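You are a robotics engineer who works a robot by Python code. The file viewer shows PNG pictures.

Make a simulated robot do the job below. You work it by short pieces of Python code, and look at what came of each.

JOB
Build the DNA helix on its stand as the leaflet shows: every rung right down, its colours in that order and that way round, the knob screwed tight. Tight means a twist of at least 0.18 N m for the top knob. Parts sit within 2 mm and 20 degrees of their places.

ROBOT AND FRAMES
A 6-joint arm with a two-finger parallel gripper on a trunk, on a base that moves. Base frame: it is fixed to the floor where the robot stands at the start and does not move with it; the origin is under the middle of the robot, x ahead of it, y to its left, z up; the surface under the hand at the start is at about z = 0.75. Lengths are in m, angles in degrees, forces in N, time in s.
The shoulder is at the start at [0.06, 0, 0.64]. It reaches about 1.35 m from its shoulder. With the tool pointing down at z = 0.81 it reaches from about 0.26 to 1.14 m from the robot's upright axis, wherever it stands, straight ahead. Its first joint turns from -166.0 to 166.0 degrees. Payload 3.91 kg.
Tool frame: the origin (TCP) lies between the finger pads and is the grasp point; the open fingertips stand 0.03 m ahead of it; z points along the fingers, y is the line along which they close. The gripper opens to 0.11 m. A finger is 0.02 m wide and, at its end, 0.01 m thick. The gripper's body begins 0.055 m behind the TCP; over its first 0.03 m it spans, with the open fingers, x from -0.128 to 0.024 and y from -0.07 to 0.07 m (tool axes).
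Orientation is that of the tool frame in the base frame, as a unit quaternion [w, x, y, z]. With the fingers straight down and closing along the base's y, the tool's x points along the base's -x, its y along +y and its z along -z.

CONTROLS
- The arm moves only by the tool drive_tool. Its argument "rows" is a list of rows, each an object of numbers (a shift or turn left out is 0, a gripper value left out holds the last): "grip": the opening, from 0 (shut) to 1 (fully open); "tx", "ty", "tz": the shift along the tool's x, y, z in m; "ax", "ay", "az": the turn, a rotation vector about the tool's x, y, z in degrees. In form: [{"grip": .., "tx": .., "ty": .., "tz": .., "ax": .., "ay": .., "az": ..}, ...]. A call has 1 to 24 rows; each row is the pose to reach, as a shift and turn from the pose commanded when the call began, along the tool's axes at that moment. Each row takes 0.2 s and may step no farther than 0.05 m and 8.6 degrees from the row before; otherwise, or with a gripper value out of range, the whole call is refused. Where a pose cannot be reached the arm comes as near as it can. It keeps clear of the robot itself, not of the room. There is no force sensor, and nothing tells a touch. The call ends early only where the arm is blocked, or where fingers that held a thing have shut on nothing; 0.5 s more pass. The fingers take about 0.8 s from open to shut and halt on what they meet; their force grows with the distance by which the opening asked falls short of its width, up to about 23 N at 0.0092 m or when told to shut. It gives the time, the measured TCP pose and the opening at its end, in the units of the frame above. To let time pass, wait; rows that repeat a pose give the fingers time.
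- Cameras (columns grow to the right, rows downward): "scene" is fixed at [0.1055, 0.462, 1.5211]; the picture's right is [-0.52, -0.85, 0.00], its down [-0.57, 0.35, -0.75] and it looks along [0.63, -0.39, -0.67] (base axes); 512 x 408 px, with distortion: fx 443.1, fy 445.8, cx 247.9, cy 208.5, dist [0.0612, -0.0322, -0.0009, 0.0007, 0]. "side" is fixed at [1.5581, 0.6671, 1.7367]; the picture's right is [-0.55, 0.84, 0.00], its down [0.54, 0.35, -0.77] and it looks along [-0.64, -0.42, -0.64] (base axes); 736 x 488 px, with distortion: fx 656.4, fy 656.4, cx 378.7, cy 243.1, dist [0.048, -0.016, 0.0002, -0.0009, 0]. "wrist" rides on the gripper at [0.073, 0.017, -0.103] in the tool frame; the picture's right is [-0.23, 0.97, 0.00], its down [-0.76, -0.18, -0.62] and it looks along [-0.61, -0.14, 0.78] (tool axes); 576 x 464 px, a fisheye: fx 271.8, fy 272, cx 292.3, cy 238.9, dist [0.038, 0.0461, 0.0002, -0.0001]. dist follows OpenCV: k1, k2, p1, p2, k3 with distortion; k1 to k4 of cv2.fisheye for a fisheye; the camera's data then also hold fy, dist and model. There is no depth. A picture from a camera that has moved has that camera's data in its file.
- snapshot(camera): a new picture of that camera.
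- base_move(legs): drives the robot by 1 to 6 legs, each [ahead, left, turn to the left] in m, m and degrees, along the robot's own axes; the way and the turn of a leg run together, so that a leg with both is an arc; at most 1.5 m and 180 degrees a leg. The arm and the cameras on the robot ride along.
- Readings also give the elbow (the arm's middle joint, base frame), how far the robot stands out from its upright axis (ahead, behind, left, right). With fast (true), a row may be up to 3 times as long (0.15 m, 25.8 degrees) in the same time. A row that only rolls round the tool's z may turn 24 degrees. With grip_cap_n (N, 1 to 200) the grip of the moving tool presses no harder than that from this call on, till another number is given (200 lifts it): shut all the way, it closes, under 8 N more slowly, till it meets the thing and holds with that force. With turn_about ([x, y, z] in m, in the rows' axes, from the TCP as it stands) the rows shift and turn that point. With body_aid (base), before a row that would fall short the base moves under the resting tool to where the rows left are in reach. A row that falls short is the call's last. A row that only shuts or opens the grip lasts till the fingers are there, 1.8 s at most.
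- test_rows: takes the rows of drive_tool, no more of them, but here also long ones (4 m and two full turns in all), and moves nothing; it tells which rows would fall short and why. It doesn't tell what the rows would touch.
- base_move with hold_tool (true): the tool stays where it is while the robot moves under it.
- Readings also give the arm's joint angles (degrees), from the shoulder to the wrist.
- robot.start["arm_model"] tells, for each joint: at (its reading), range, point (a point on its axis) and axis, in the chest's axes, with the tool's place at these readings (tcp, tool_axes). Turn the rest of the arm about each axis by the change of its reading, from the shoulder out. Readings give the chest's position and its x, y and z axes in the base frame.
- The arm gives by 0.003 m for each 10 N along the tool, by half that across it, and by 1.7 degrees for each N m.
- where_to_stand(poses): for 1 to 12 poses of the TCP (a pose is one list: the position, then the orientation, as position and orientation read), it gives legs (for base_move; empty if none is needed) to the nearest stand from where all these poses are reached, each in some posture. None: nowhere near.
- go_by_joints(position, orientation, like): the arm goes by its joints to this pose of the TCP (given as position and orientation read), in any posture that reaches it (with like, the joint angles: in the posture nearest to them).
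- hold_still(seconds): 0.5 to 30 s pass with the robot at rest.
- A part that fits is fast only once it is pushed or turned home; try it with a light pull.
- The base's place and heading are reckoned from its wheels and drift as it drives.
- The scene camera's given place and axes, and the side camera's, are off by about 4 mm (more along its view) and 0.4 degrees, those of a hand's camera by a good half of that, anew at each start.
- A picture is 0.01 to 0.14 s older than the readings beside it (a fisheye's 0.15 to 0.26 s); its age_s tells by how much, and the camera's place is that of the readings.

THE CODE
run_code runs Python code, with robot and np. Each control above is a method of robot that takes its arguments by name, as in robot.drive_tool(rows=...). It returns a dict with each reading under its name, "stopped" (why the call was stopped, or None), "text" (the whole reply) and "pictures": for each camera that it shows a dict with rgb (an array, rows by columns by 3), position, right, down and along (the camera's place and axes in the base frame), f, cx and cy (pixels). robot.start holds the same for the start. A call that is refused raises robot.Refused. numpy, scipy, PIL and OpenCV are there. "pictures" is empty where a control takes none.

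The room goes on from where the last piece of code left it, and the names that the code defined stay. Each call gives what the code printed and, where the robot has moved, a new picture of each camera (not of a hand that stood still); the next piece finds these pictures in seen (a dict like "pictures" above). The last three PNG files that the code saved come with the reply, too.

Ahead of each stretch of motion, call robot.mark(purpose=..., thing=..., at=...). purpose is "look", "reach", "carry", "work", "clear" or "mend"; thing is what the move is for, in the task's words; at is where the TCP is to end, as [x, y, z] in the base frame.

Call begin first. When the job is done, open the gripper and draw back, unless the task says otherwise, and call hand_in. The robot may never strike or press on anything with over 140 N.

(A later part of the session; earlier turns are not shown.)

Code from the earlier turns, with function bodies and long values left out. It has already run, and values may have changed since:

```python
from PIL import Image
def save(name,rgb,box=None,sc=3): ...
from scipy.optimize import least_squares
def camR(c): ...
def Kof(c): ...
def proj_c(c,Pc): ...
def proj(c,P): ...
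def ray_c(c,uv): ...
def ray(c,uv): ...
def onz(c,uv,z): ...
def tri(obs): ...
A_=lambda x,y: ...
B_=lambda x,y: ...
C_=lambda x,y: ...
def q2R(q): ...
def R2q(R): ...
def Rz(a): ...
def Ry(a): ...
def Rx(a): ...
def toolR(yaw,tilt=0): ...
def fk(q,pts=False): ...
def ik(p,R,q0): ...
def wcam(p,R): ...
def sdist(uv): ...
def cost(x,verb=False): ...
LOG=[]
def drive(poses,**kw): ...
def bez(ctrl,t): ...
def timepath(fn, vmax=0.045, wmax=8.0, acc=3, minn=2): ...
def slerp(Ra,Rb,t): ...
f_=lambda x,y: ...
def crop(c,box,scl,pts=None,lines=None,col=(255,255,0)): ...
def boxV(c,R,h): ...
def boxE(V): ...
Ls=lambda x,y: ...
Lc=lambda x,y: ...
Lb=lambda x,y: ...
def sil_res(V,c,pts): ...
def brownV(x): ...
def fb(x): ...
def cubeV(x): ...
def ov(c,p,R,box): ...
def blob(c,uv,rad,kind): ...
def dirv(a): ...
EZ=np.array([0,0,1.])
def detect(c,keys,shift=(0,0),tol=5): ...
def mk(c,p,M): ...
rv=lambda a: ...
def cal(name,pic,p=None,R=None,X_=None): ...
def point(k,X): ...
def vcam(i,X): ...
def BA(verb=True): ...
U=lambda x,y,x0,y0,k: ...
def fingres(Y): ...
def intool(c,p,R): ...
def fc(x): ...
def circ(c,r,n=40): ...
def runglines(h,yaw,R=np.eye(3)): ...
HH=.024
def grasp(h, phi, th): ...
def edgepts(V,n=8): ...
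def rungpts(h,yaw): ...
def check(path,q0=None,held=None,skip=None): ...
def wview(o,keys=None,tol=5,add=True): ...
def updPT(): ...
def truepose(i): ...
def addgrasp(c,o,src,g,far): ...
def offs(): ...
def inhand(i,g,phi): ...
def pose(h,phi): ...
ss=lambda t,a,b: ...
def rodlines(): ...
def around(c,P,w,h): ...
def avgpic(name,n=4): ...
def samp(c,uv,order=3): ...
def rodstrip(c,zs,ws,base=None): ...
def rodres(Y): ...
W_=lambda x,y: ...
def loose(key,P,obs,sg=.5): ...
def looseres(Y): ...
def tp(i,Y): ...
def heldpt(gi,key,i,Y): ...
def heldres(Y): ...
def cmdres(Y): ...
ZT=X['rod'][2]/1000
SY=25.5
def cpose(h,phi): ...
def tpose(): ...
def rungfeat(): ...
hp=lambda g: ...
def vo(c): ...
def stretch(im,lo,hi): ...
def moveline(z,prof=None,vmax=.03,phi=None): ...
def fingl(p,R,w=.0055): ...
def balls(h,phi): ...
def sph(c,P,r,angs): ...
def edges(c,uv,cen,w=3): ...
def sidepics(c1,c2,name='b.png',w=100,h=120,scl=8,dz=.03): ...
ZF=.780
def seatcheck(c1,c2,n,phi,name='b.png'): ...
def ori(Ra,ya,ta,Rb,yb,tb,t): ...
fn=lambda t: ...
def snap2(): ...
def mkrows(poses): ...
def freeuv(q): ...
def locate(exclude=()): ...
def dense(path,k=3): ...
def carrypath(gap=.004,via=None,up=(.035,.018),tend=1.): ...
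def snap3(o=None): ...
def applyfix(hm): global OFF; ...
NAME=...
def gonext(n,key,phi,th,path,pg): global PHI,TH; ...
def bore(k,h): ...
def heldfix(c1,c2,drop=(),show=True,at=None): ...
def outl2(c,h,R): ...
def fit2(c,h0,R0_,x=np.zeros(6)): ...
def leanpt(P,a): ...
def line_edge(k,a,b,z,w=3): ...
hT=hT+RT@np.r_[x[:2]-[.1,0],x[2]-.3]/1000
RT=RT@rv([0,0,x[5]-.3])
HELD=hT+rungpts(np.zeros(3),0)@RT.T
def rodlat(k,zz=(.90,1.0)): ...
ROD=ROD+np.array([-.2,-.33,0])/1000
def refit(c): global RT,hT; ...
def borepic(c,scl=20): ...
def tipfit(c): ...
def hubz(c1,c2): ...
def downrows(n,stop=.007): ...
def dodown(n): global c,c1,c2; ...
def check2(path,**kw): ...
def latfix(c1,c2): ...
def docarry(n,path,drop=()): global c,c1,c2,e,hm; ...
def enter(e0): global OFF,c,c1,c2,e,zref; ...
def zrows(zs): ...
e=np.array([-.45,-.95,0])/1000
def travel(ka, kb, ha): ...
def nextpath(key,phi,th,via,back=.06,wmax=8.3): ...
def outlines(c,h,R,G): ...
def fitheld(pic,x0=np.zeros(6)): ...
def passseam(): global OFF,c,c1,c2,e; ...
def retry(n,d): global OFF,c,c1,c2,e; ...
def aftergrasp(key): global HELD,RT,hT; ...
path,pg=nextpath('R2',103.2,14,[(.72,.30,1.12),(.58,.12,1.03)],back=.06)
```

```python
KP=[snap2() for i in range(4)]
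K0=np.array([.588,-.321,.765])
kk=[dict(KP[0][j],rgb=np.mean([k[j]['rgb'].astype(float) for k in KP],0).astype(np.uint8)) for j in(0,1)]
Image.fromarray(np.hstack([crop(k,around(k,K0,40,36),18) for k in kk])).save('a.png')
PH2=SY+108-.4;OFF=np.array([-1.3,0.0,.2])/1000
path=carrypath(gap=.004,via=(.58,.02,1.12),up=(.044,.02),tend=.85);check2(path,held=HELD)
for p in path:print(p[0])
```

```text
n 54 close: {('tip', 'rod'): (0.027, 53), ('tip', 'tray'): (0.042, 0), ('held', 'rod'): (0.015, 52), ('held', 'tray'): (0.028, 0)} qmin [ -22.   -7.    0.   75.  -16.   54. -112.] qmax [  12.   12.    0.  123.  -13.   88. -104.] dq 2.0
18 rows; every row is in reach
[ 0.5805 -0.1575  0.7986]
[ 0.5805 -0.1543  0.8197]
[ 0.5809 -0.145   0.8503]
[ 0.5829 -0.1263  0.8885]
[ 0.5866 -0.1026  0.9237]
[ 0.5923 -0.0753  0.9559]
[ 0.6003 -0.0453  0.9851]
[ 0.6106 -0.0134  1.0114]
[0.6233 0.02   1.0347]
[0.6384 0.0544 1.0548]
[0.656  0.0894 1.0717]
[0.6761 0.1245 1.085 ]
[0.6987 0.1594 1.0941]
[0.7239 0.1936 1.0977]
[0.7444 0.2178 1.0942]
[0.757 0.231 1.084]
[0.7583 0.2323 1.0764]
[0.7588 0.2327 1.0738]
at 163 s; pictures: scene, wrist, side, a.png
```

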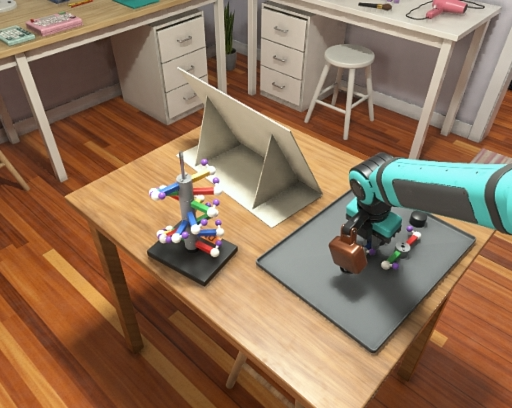

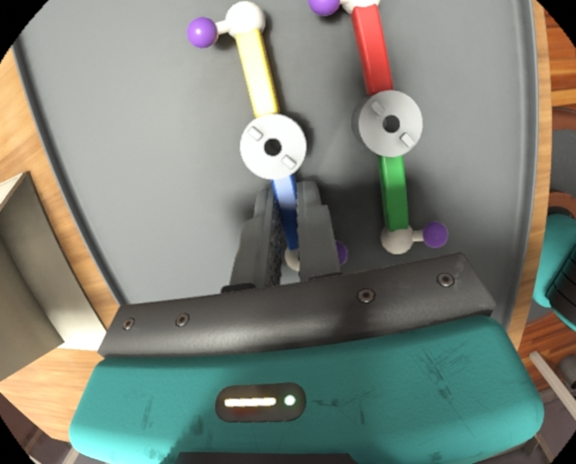

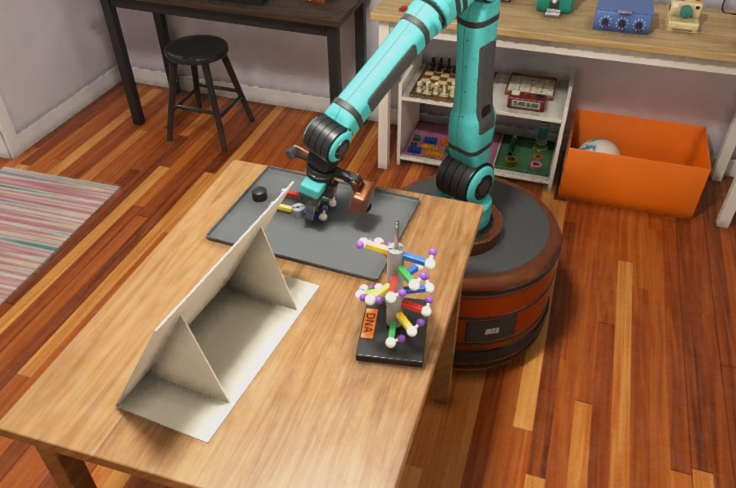

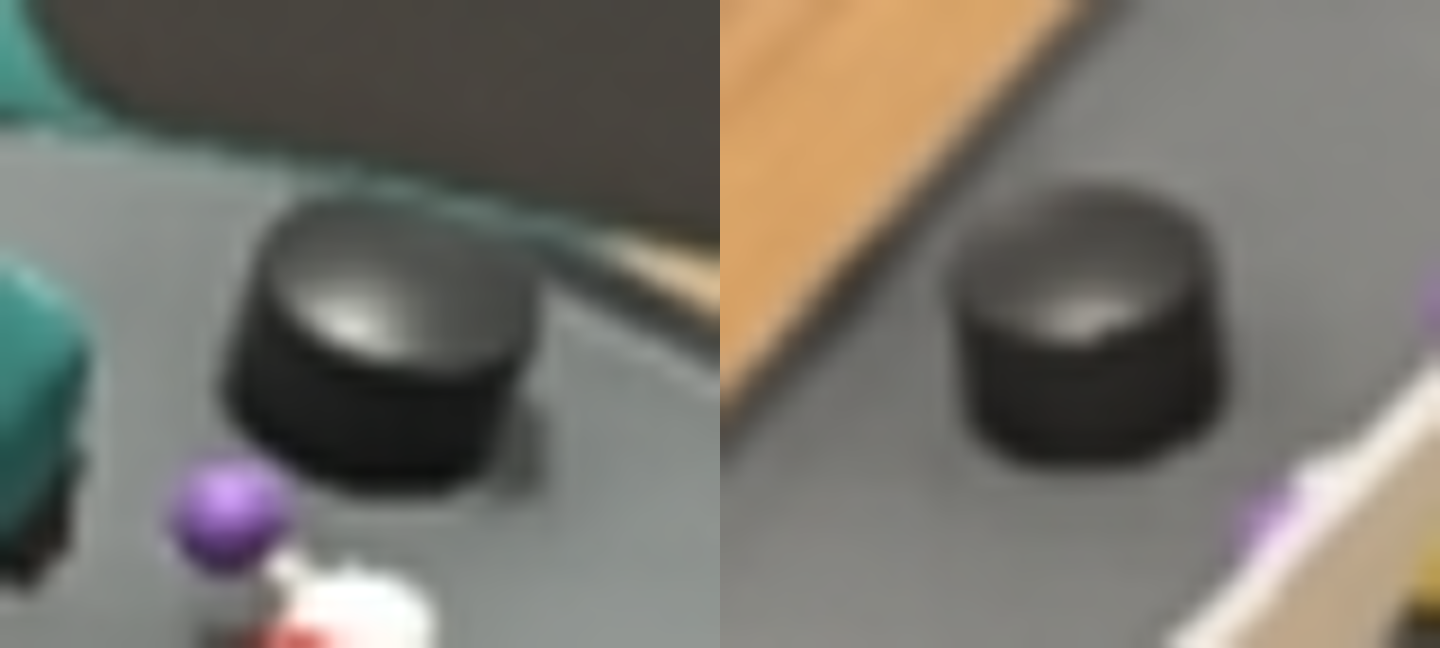

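```python
docarry(9,path)
```

```text
t 167.8 pos [0.7596, 0.2321, 1.0744] err mm [ 0.8 -0.6  0.6] deg [-0.04 -0.01 -0.01] w 0.011 q [-22.1, 11.8, 0.0, 76.1, -13.1, 86.7, -111.4]
in hand: shift [ 0.27 -0.23 -0.75] turn [ 0.13  1.01 -0.24] med 0.23
0h x; 0p0 [-0.37 -0.42]; 0p1 x; 1h [-0.29  0.62]; 1p0 x; 1p1 [-0.3   0.98];  
 offset [ 1.52  0.31 -0.23] max res 0.09 hub - rod, bias taken off [   0.87    0.58 1062.7 ]
bore hidden
sideways offsets [-0.26] -> hub - rod None
at 168 s; pictures: scene, wrist, side, a.png, c.png
```

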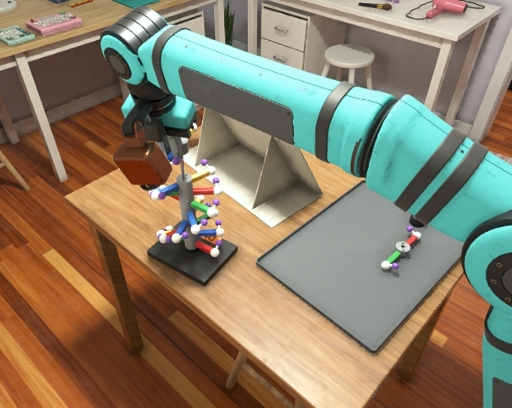

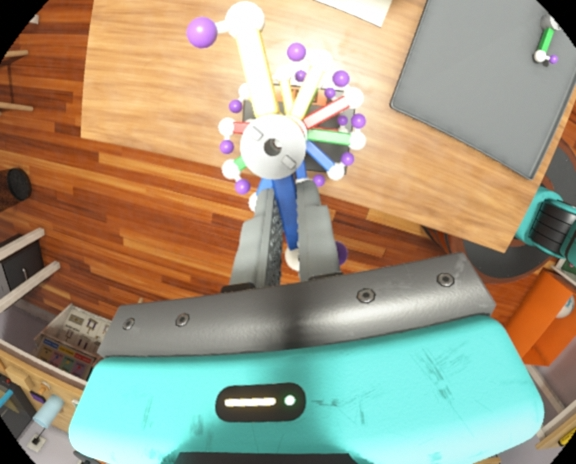

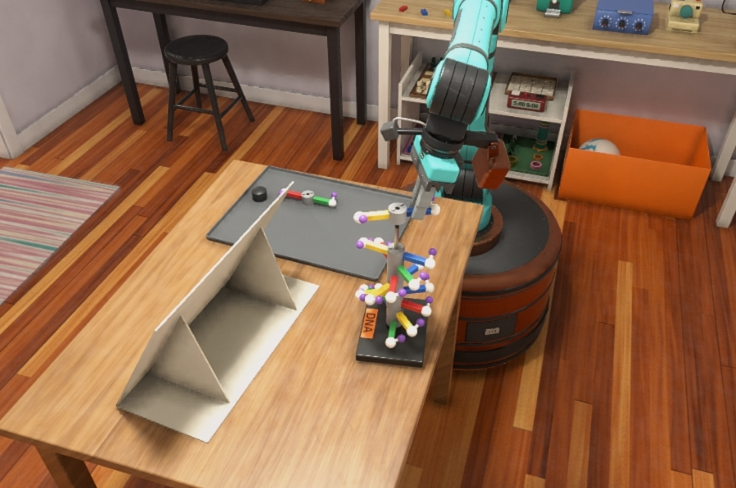

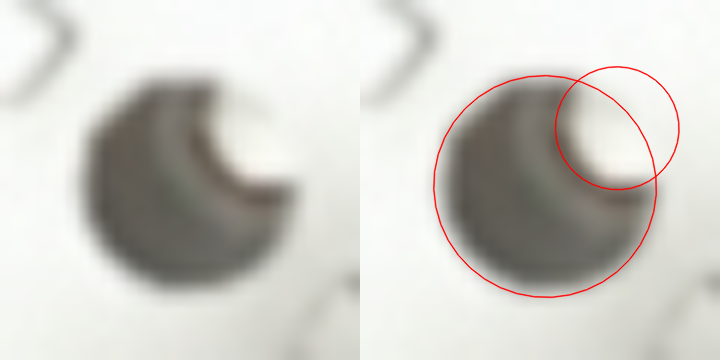

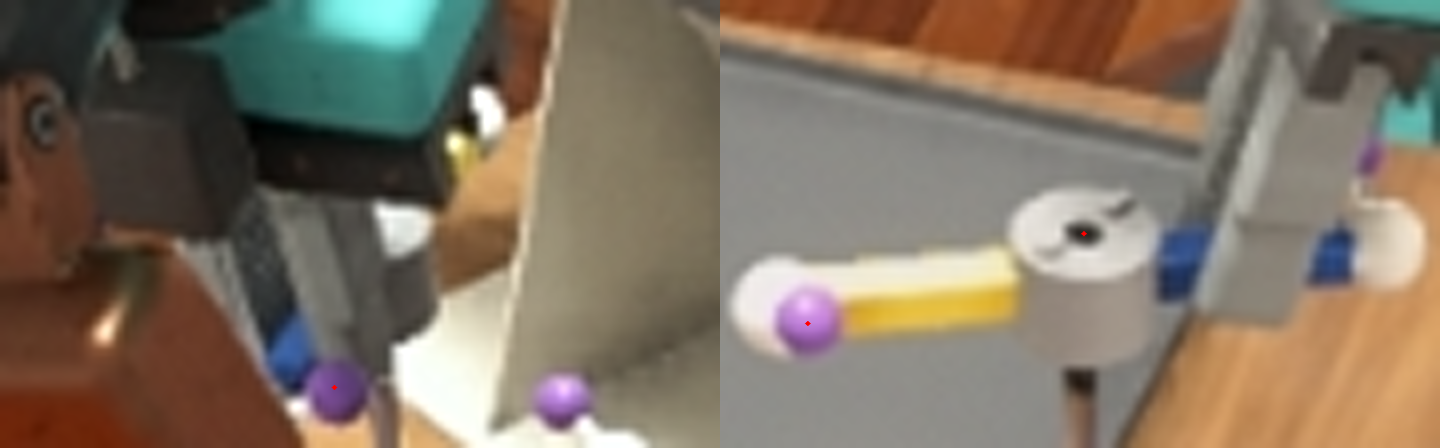

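```python
enter([.1,.15])
```

```text
t 169.1 pos [0.7586, 0.2318, 1.0575] err mm [ 0.1 -0.3  0.2] deg [-0.15  0.04 -0.26] w 0.011 q [-22.0, 11.6, 0.0, 78.1, -13.2, 85.0, -111.0]
in hand: shift [ 0.09 -0.03 -0.79] turn [0.17 1.01 0.01] med 0.18
bore hidden
sideways offsets [-0.79] -> hub - rod None
tip fit: n 36 r 3.15 res 0.07 tip in rung (out,side) [ 0.62 -0.8 ] hub - rod [-0.16 -1.  ]
at 170 s; pictures: scene, wrist, side, a.png
```

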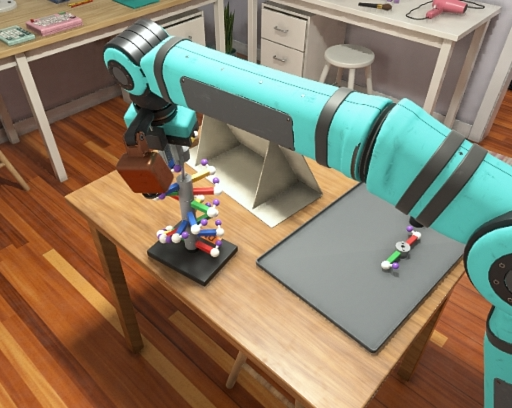

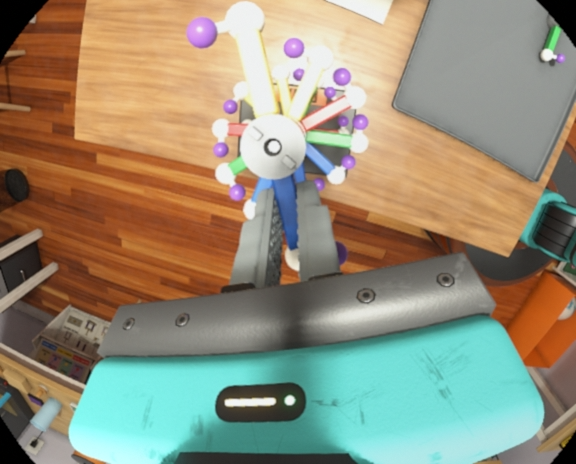

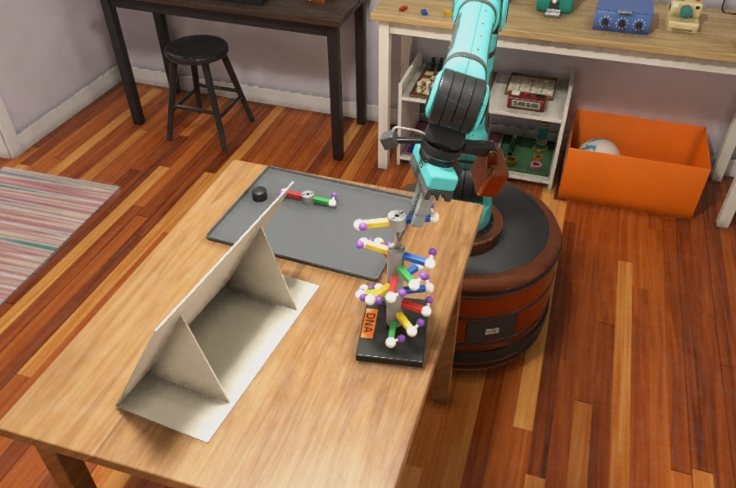

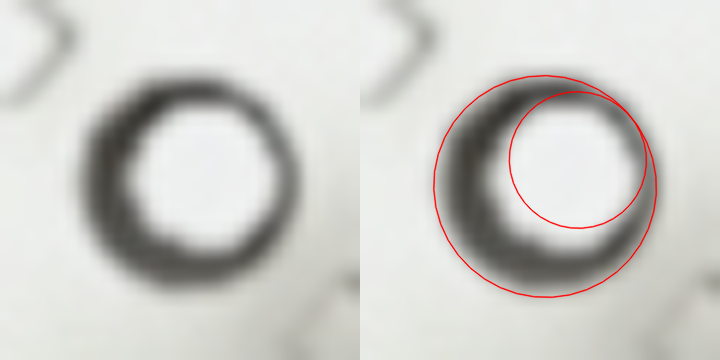

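```python
e=np.array([-.1,-1.1,0])/1000
print(downrows(9))
if passseam(): print(dodown(9))
```

```text
[1.0339 1.0269 1.013  1.003 ]
t 170.7 pos [0.7584, 0.2336, 1.0523] err mm [-0.2  0.5  4. ] deg [-0.44 -0.35 -0.3 ] w 0.011 q [-22.3, 11.6, 0.0, 78.8, -13.7, 84.1, -110.6]
in hand: shift [ 0.09 -0.01 -0.8 ] turn [0.13 1.04 0.01] med 0.2
tip fit: n 31 r 3.02 res 0.08 tip in rung (out,side) [-0.07  0.76] hub - rod [0.51 0.57]
sank of 9 mm: pictures [7.6 6.4] joints 6.2 deflection deg 0.48 OFF [-1.285 -0.785  0.2  ]
at 171 s; pictures: scene, wrist, side, c.png
```

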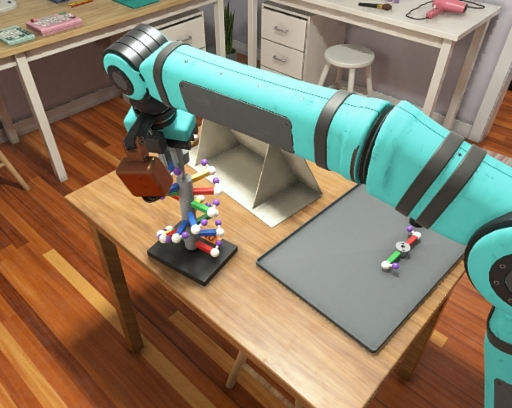

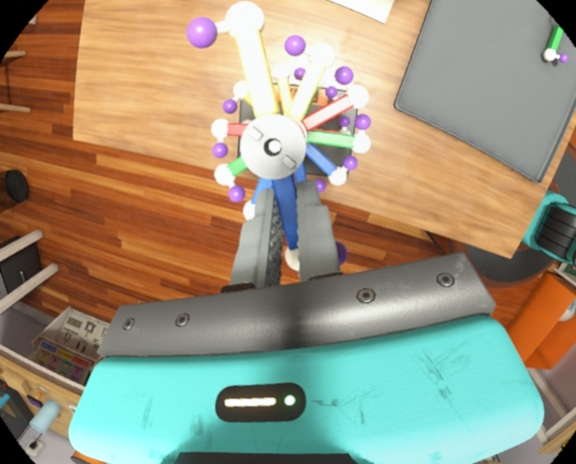

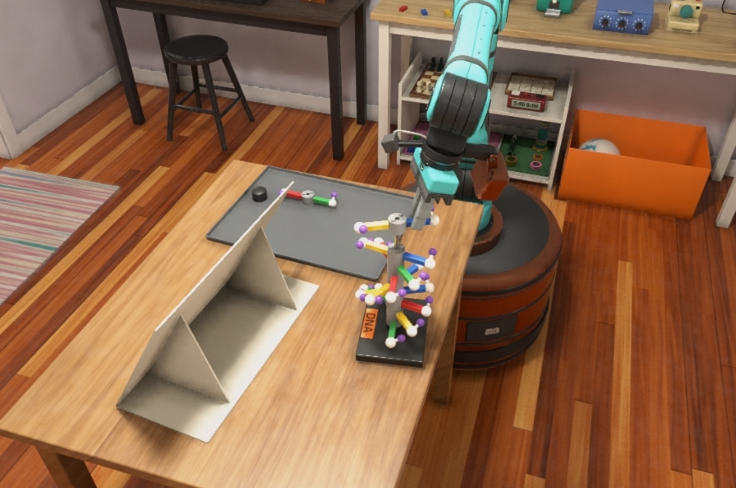

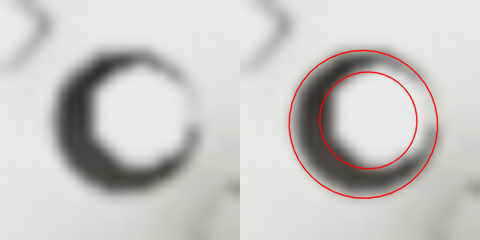

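```python
c,c1,c2=snap3()
OFF[2]+=.0026;fitheld(c);e=tipfit(c);Image.fromarray(borepic(c,12)).save('c.png');latfix(c1,c2);OFF[2]-=.0026
```

```text
in hand: shift [ 0.02 -0.01 -0.62] turn [0.21 0.82 0.03] med 0.2
tip fit: n 31 r 3.08 res 0.08 tip in rung (out,side) [0.12 0.41] hub - rod [0.38 0.19]
bore hidden
sideways offsets [-0.34] -> hub - rod None
at 171 s; pictures: c.png
```

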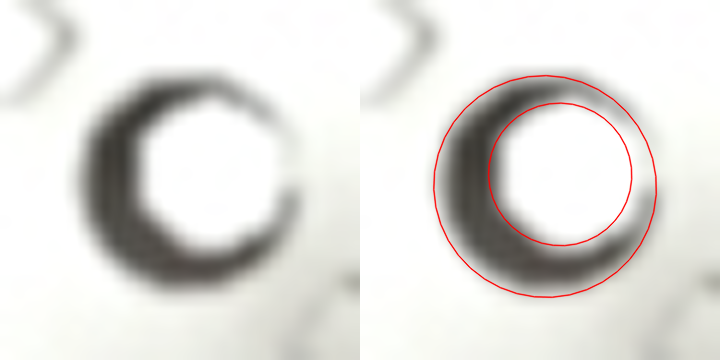

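```python
ok=retry(9,[.52,-.03]);print(ok)
```

```text
t 171.8 pos [0.7585, 0.2338, 1.0479] err mm [0.4 0.7 0.6] deg [-0.22  0.19 -0.18] w 0.011 q [-22.2, 11.6, 0.0, 79.2, -13.3, 84.0, -110.6]
in hand: shift [ 0.1   0.01 -0.78] turn [0.12 0.99 0.04] med 0.23
tip fit: n 36 r 3.12 res 0.1 tip in rung (out,side) [-0.27  0.4 ] hub - rod [0.11 0.47]
sank of 3.5 mm: pictures [4.2 4.2] joints 4.3
True
at 172 s; pictures: scene, wrist, side, c.png
```

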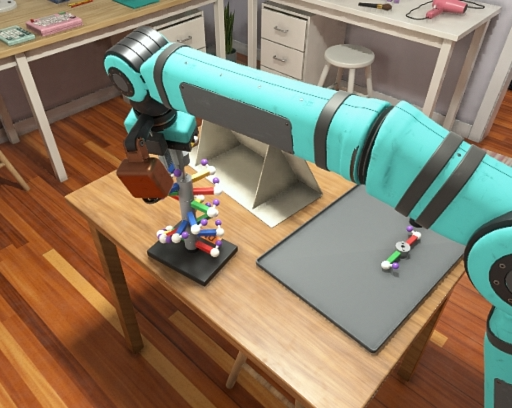

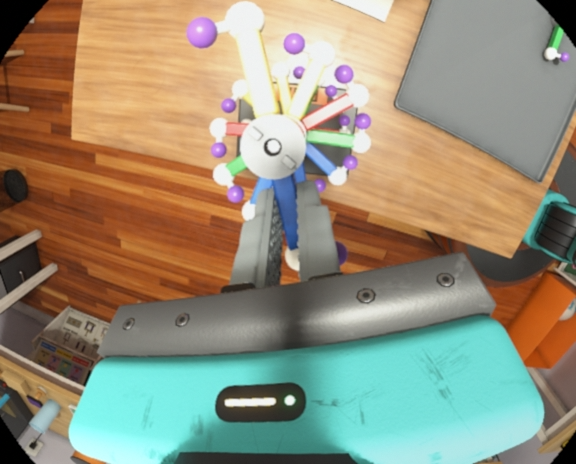

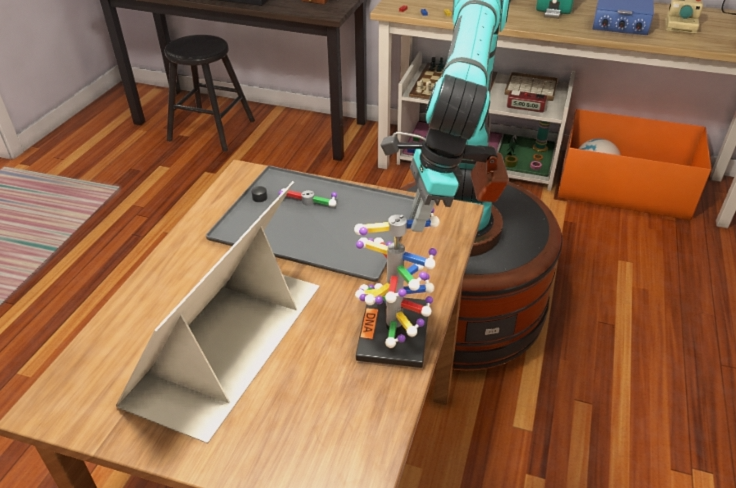

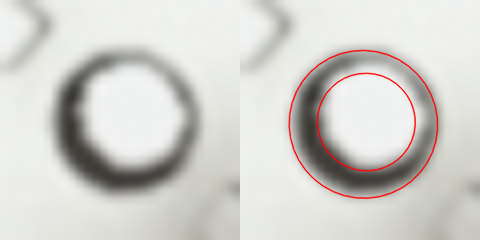

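```python
robot.mark(purpose='carry',thing=NAME[9],at=pose(ROD+(ZF+9*HH)*EZ,PH2)[0].tolist())
OFF[1]+=.0002
print(dodown(9))
```

```text
t 172.9 pos [0.7592, 0.2342, 1.015] err mm [1.1 1.3 1.1] deg [-0.1   0.14 -0.27] w 0.011 q [-22.1, 11.5, 0.0, 82.8, -13.4, 80.5, -109.7]
in hand: shift [ 0.07 -0.06 -0.77] turn [0.13 0.89 0.02] med 0.14
t 173.8 pos [0.7583, 0.2339, 1.0078] err mm [0.2 1.  1.7] deg [-0.16  0.04 -0.16] w 0.011 q [-22.2, 11.4, 0.0, 83.6, -13.5, 79.8, -109.6]
in hand: shift [ 0.08 -0.03 -0.8 ] turn [0.11 0.93 0.03] med 0.15
  ball 0 cam 0 [-0.75 -0.21] size 1.05 px per mm up [-0.05 -0.42]
  ball 1 cam 1 [-0.01  0.31] size 0.96 px per mm up [-0.01 -0.44]
True
at 174 s; pictures: scene, wrist, side, b.png
```

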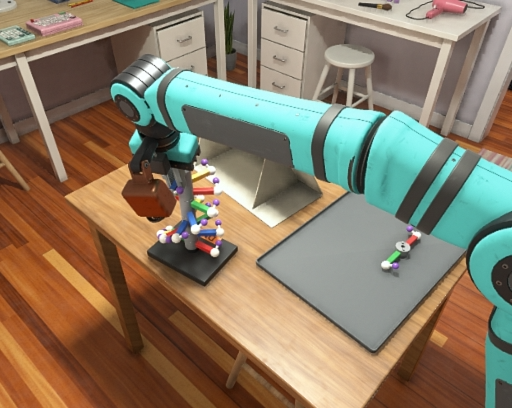

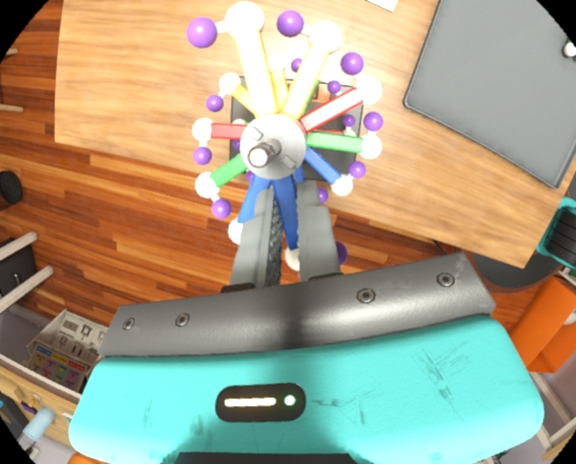

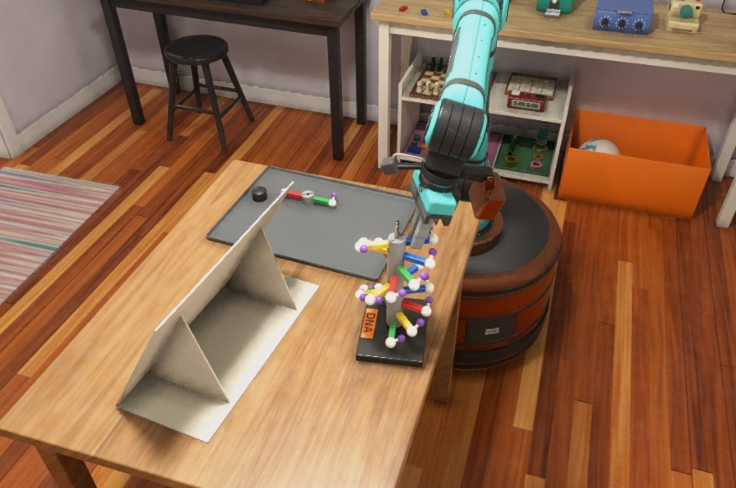

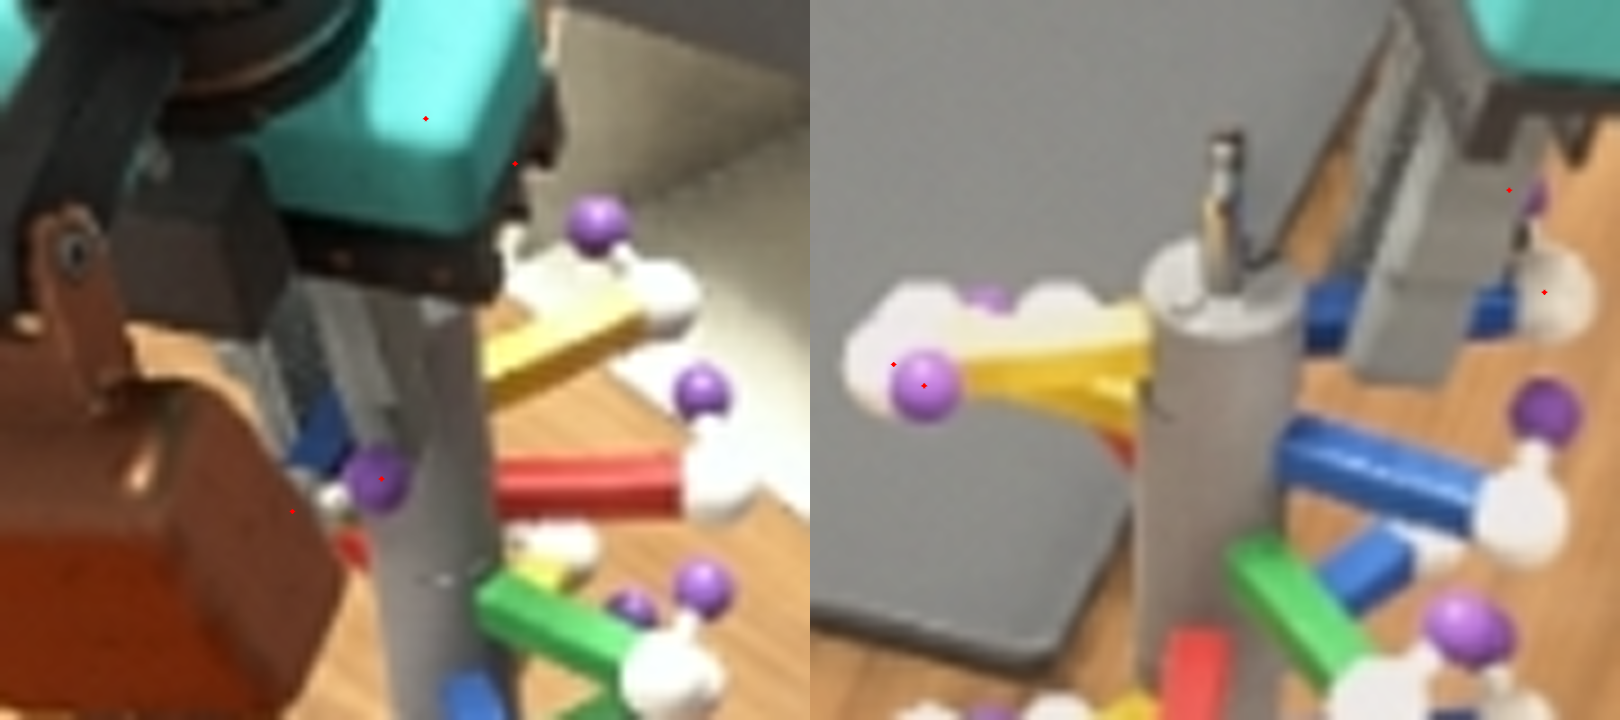

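```python
OFFT=np.array([-1.3,-.5,.4])/1000
path,pg=nextpath('R1',103.2,14,[(.68,.25,1.11),(.56,.06,1.02)],back=.05);check2(path,skip='R1')
for p in path:print(p[0])
```

```text
n 66 close: {('hand', 'rod'): (0.043, 0), ('tip', 'rod'): (0.023, 2), ('tip', 'helix'): (-0.01, 2)} qmin [ -23.  -11.    0.   79.  -16.   53. -111.] qmax [ 15.  12.   0. 128. -13.  87. -99.] dq 2.0
22 rows; every row is in reach
[0.7581 0.2329 1.0071]
[0.7565 0.2345 1.0209]
[0.7522 0.2377 1.0483]
[0.7225 0.2282 1.0723]
[0.6908 0.2011 1.0706]
[0.6647 0.1698 1.061 ]
[0.6421 0.1368 1.0479]
[0.6223 0.1031 1.0328]
[0.6045 0.0688 1.0162]
[0.5885 0.0344 0.9983]
[ 0.5741 -0.0001  0.979 ]
[ 0.5613 -0.0344  0.9584]
[ 0.5499 -0.0681  0.9362]
[ 0.54   -0.1009  0.9119]
[ 0.5319 -0.1316  0.8845]
[ 0.526  -0.1578  0.8523]
[ 0.5239 -0.1689  0.8268]
[ 0.5236 -0.1706  0.8129]
[ 0.5236 -0.1706  0.7999]
[ 0.5236 -0.1706  0.7909]
[ 0.5236 -0.1706  0.7879]
[ 0.5236 -0.1706  0.7879]
at 174 s; pictures: scene, wrist, side
```

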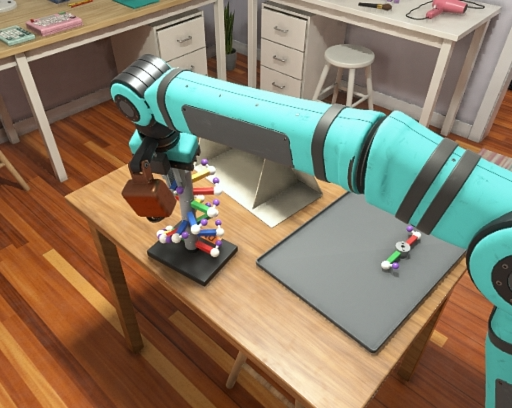

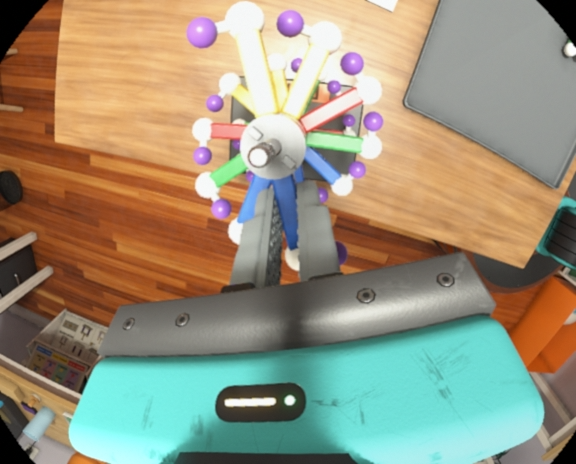

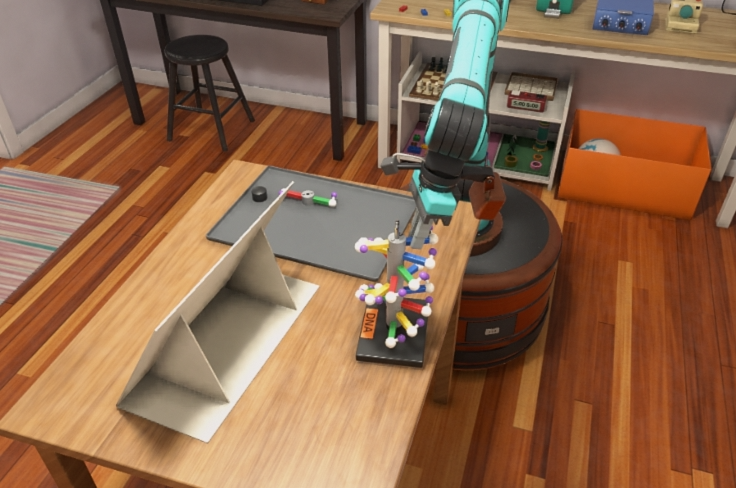

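```python
gonext(10,'R1',103.2,14,path,pg)
```

```text
t 174.4 pos [0.7584, 0.2331, 1.007] err mm [ 0.3  0.2 -0.1] deg [-0.27  0.09 -0.17] w 0.0311 q [-22.2, 11.5, 0.0, 83.6, -13.5, 79.8, -109.5]
t 180.1 pos [0.5244, -0.1686, 0.7879] err mm [0.8 2.  0. ] deg [-0.1   0.28 -0.14] w 0.0109 q [14.9, -6.8, 0.0, 128.1, -15.7, 53.2, -109.2]
  ball 0 cam 0 [-0.29 -0.61] size 1.14 px per mm up [-0.05 -0.42]
  ball 0 cam 1 [0.08 0.37] size 0.92 px per mm up [ 0.03 -0.43]
ball 0 off mm [1.2 0.4 0.4]
  ball 1 cam 0 [-0.23 -0.12] size 0.96 px per mm up [-0.05 -0.4 ]
  ball 1 cam 1 [-0.18  0.62] size 0.94 px per mm up [-0.01 -0.44]
ball 1 off mm [ 1.1  0.2 -0.4]
in hand: shift [-0.06  0.07 -0.27] turn [-0.04  0.01 -0.26] med 0.15
hub in tool, from nominal mm [-0.2008  0.0698  0.    ] [-0.     -0.     -0.2621]
at 180 s; pictures: scene, wrist, side, b.png
```

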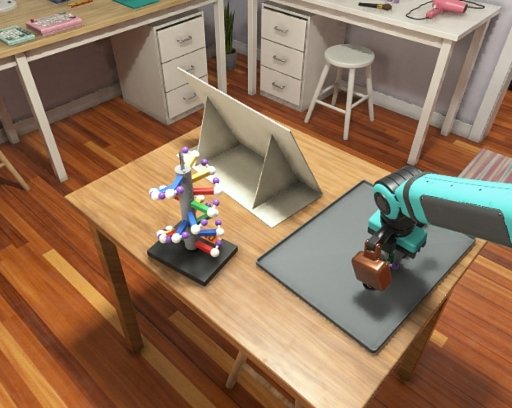

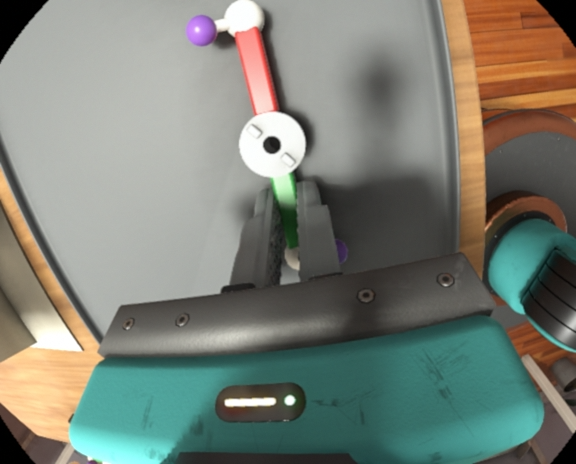

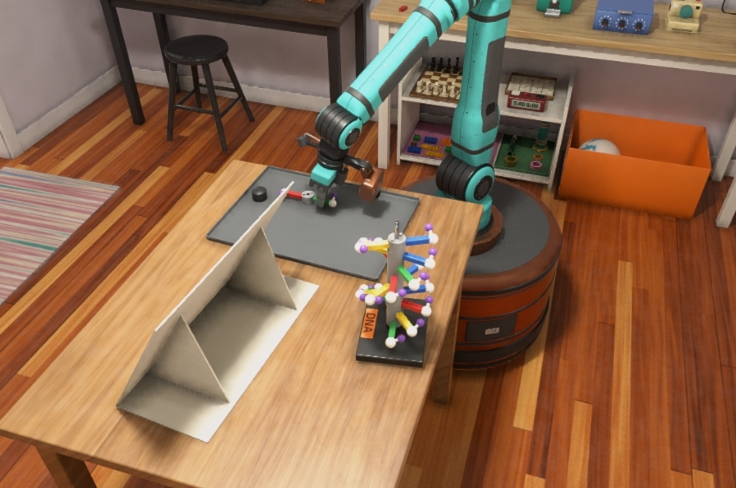

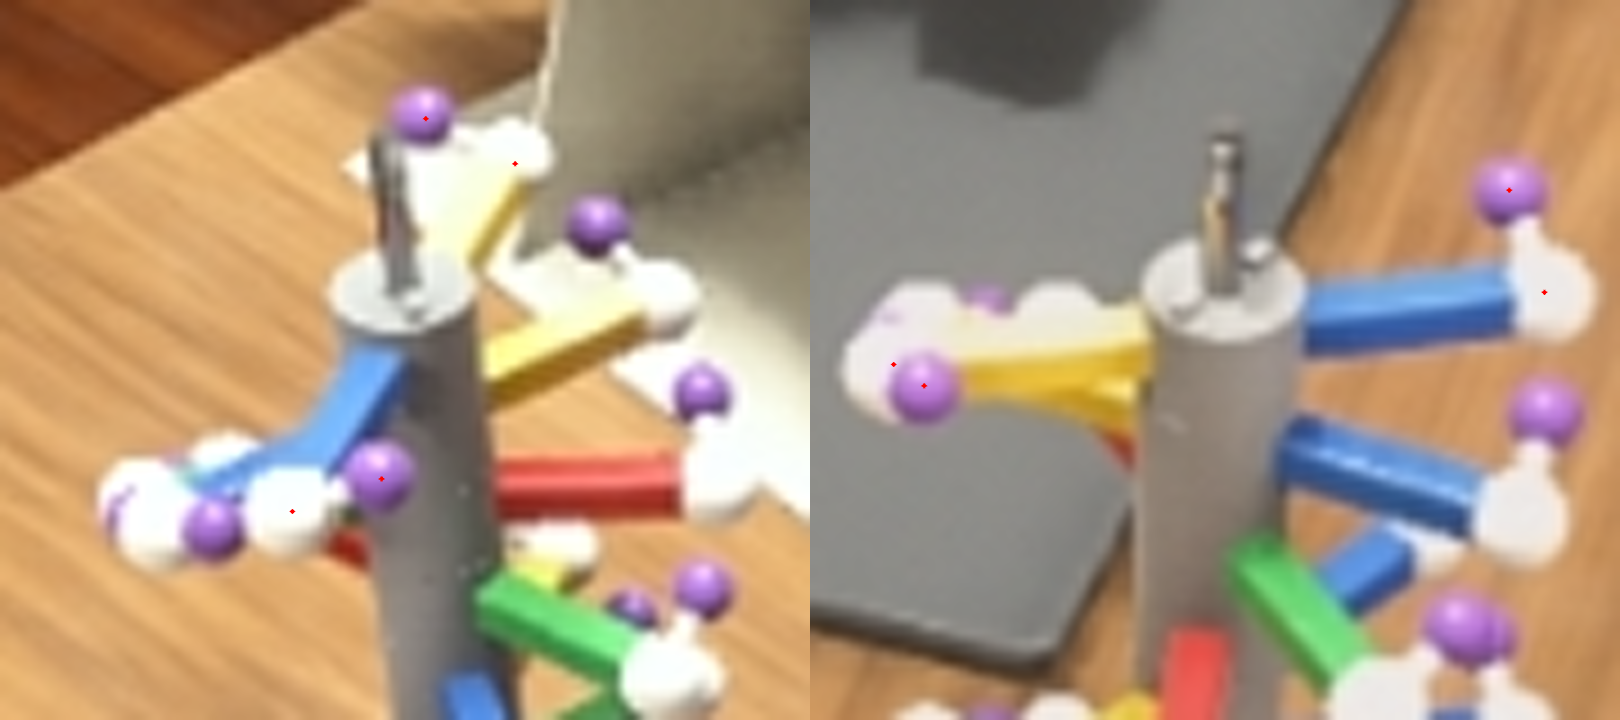

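```python
PH2=SY-36-.3;OFF=np.array([-1.2,.2,.0])/1000
path=carrypath(gap=.004,via=(.53,.06,1.13),up=(.038,.018),tend=.9)
for p in path:print(p[0])
check2(path,held=HELD)
```

```text
[ 0.5236 -0.17    0.7988]
[ 0.5237 -0.166   0.8203]
[ 0.5246 -0.1547  0.8511]
[ 0.5281 -0.133   0.8889]
[ 0.5354 -0.1065  0.923 ]
[ 0.5464 -0.0772  0.9536]
[ 0.5609 -0.0465  0.9812]
[ 0.5788 -0.015   1.0059]
[0.5998 0.0164 1.0277]
[0.622  0.0449 1.0456]
[0.6441 0.0699 1.0597]
[0.6661 0.092  1.0709]
[0.6878 0.1114 1.0798]
[0.7089 0.1285 1.0866]
[0.7294 0.1435 1.0916]
[0.749  0.1565 1.0949]
[0.7678 0.1676 1.0966]
[0.7855 0.1771 1.0965]
[0.802  0.185  1.0945]
[0.8139 0.1901 1.0908]
[0.8233 0.1942 1.0841]
[0.8255 0.1955 1.0765]
[0.8262 0.1959 1.074 ]
n 69 close: {('tip', 'rod'): (0.03, 67), ('tip', 'helix'): (0.049, 68), ('held', 'rod'): (0.015, 68), ('held', 'helix'): (0.041, 68)} qmin [ -13.  -11.    0.   55.  -15.   53. -110.] qmax [ 15.  26.   0. 128.   6. 112.  25.] dq 3.0
23 rows; every row is in reach
at 180 s; pictures: scene, wrist, side
```

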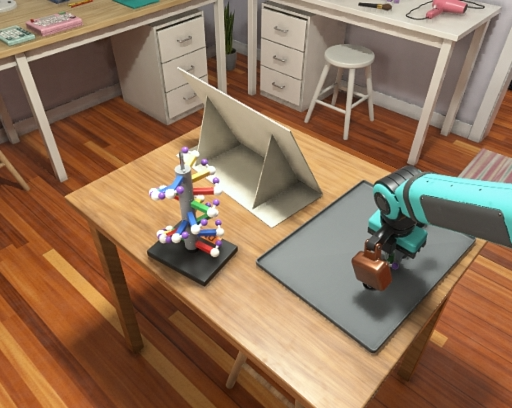

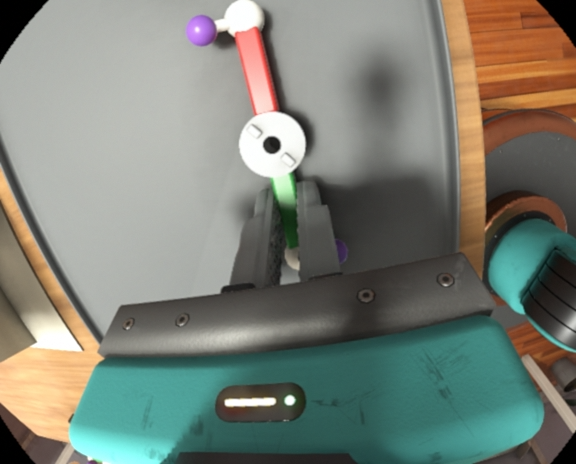

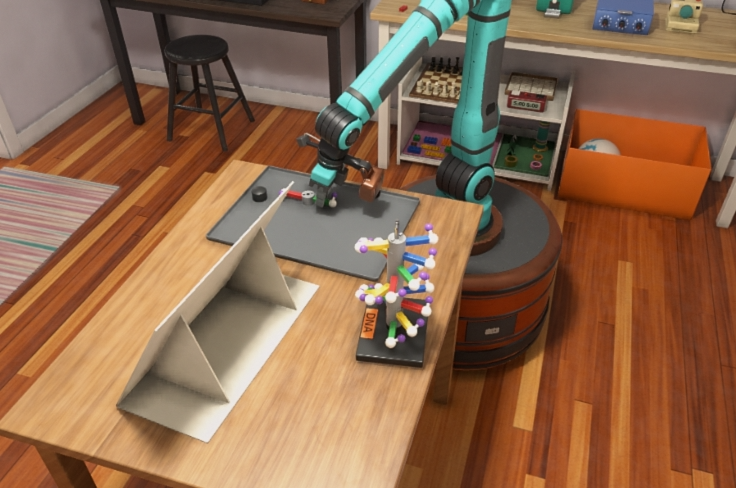

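```python
docarry(10,path)
```

```text
t 185.7 pos [0.8248, 0.1966, 1.0745] err mm [-1.4  0.7  0.5] deg [-0.13 -0.05  0.  ] w 0.0109 q [-13.0, 25.1, 0.0, 57.0, 5.7, 110.3, 24.8]
in hand: shift [ 0.17 -0.   -0.63] turn [ 0.08  0.14 -0.15] med 0.2
0h x; 0p0 [-1.43  0.48]; 0p1 x; 1h x; 1p0 [0.35 0.59]; 1p1 [0.24 0.25];  
 offset [ 0.9   2.   -0.31] max res 0.16 hub - rod, bias taken off [   0.26    1.99 1062.62]
bore hidden
bore hidden
sideways offsets [] -> hub - rod None
at 186 s; pictures: scene, wrist, side, a.png, c.png
```

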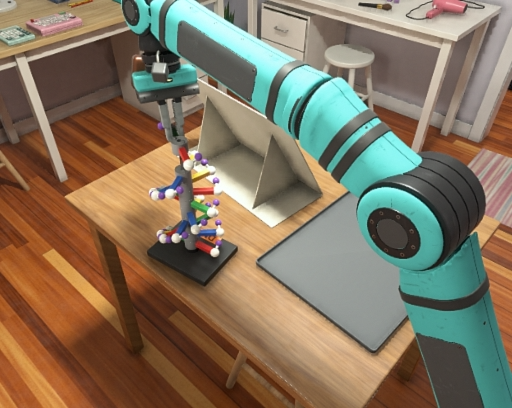

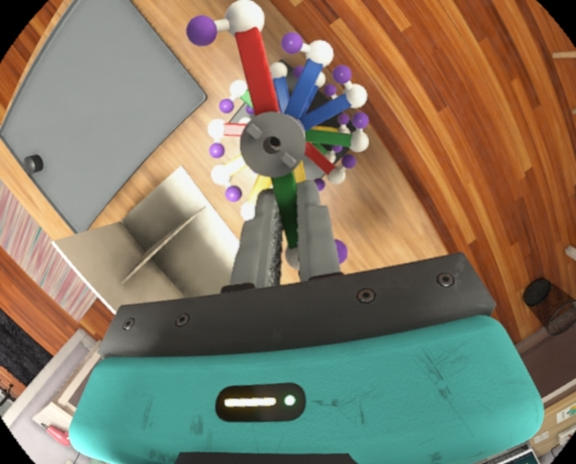

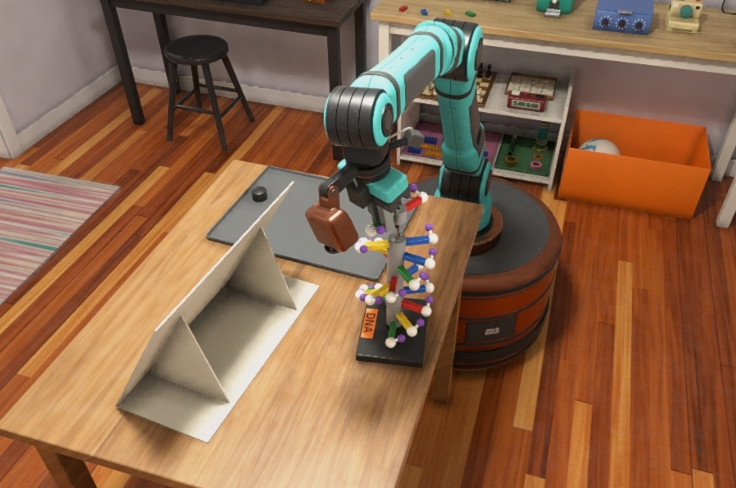

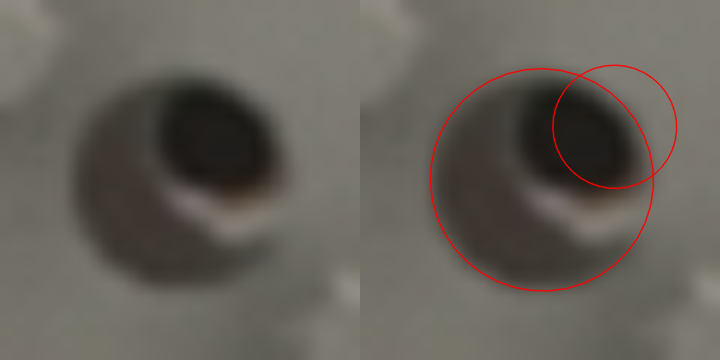

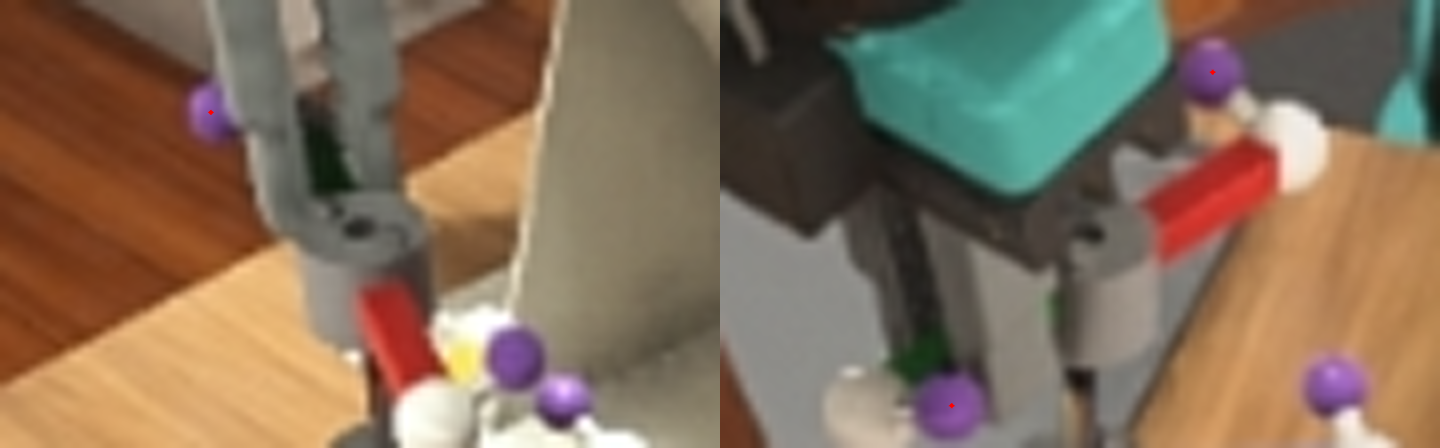

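```python
def avgw(n=4):
    ps=[robot.snapshot(camera='wrist')['pictures']['wrist'] for i in range(n)]
    return dict(ps[0],rgb=np.mean([p['rgb'].astype(float) for p in ps],0).round().astype(np.uint8))
tipfit0=tipfit
def tipfit(c,d0=(0,0),amask=None):
    p,R=tpose();k=cal('wrist',c,p,R);h=p+R@hT;Rr=R@RT;d=np.array(d0,float)/1000;an=np.arange(0,360,10);rs=np.arange(.0015,.0043,.00005);dz=h[2]-ZT
    if samp(k,proj(k,h+Rr@np.r_[d,-dz])).mean()>120:return tipfit0(c)
    for it in range(3):
        cen=h+Rr@np.r_[d,-dz];pts=[]
        for a in an:
            P=cen+np.outer(rs,Rr@dirv(a));I=samp(k,proj(k,P)).mean(-1)
            q=onz(k,proj(k,cen+.0036*Rr@dirv(a)),h[2]);
            if np.linalg.norm(np.ravel(q)[:2]-h[:2])>.0043:continue
            if I.max()-I[0]<14:continue
            g=np.gradient(I);j=np.argmax(I>I[0]+min(25,(I.max()-I[0])/2));pts.append(d+rs[j]*dirv(a)[:2])
        pts=np.array(pts);r=least_squares(lambda x:np.r_[np.linalg.norm(pts*1000-x[:2],axis=1)-x[2],(x[2]-2.9)*1.5],[*(d*1000),3.],loss='soft_l1',f_scale=.1);d=r.x[:2]/1000
    e=-Rr@np.r_[d,0];print('dark tip fit: n',len(pts),'r',r.x[2].round(2),'res',r.fun.std().round(2),'tip in rung (out,side)',r.x[:2].round(2),'hub - rod',(e[:2]*1000).round(2));return e
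c=avgw();e=tipfit(c,(0,-1.7))
im=borepic(cal('wrist',c,*tpose()),12);Image.fromarray(np.clip(im*1.8,0,255).astype(np.uint8)).save('a.png')
```

```text
dark tip fit: n 20 r 3.09 res 0.13 tip in rung (out,side) [-0.11 -1.58] hub - rod [0.41 1.53]
at 186 s; pictures: a.png
```

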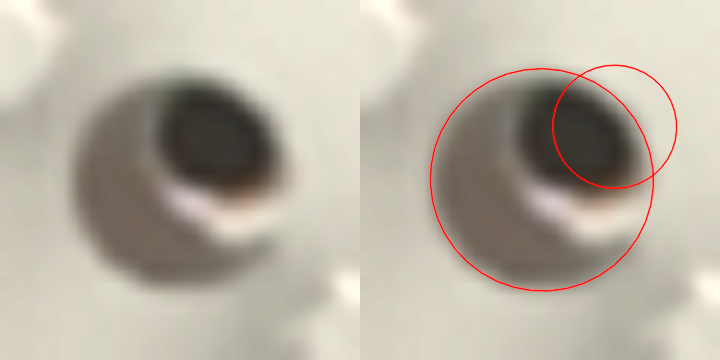

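```python
OFF=OFF+np.r_[.3,1.55,0]/1000
drive(zrows(ZT+HH+np.array([.002,-.002,-.0075,-.0115,-.0125])));o=robot.hold_still(seconds=.5)
c,c1,c2=snap3();c=cal('wrist',avgw(),*tpose());fitheld(c);Image.fromarray(np.clip(borepic(c,12)*1.8,0,255).astype(np.uint8)).save('a.png');heldfix(c1,c2);e=tipfit(c)
```

```text
t 186.9 pos [0.8265, 0.1944, 1.0598] err mm [ 0.6 -0.1  2.3] deg [ 0.07 -0.06 -0.42] w 0.0109 q [-12.8, 24.7, 0.0, 59.2, 5.9, 108.4, 24.7]
in hand: shift [ 0.12  0.1  -0.65] turn [ 0.07  0.23 -0.05] med 0.17
0h x; 0p0 [-0.62  0.08]; 0p1 [ 2.02 -0.87]; 1h x; 1p0 [-0.51 -0.56]; 1p1 [-0.24 -0.02];  
 offset [ 0.05 -0.81  0.48] max res 0.83 hub - rod, bias taken off [  -0.65   -0.81 1046.9 ]
dark tip fit: n 10 r 4.05 res 0.5 tip in rung (out,side) [ 0.55 -0.9 ] hub - rod [-0.38  0.98]
at 187 s; pictures: scene, wrist, side, a.png, c.png
```

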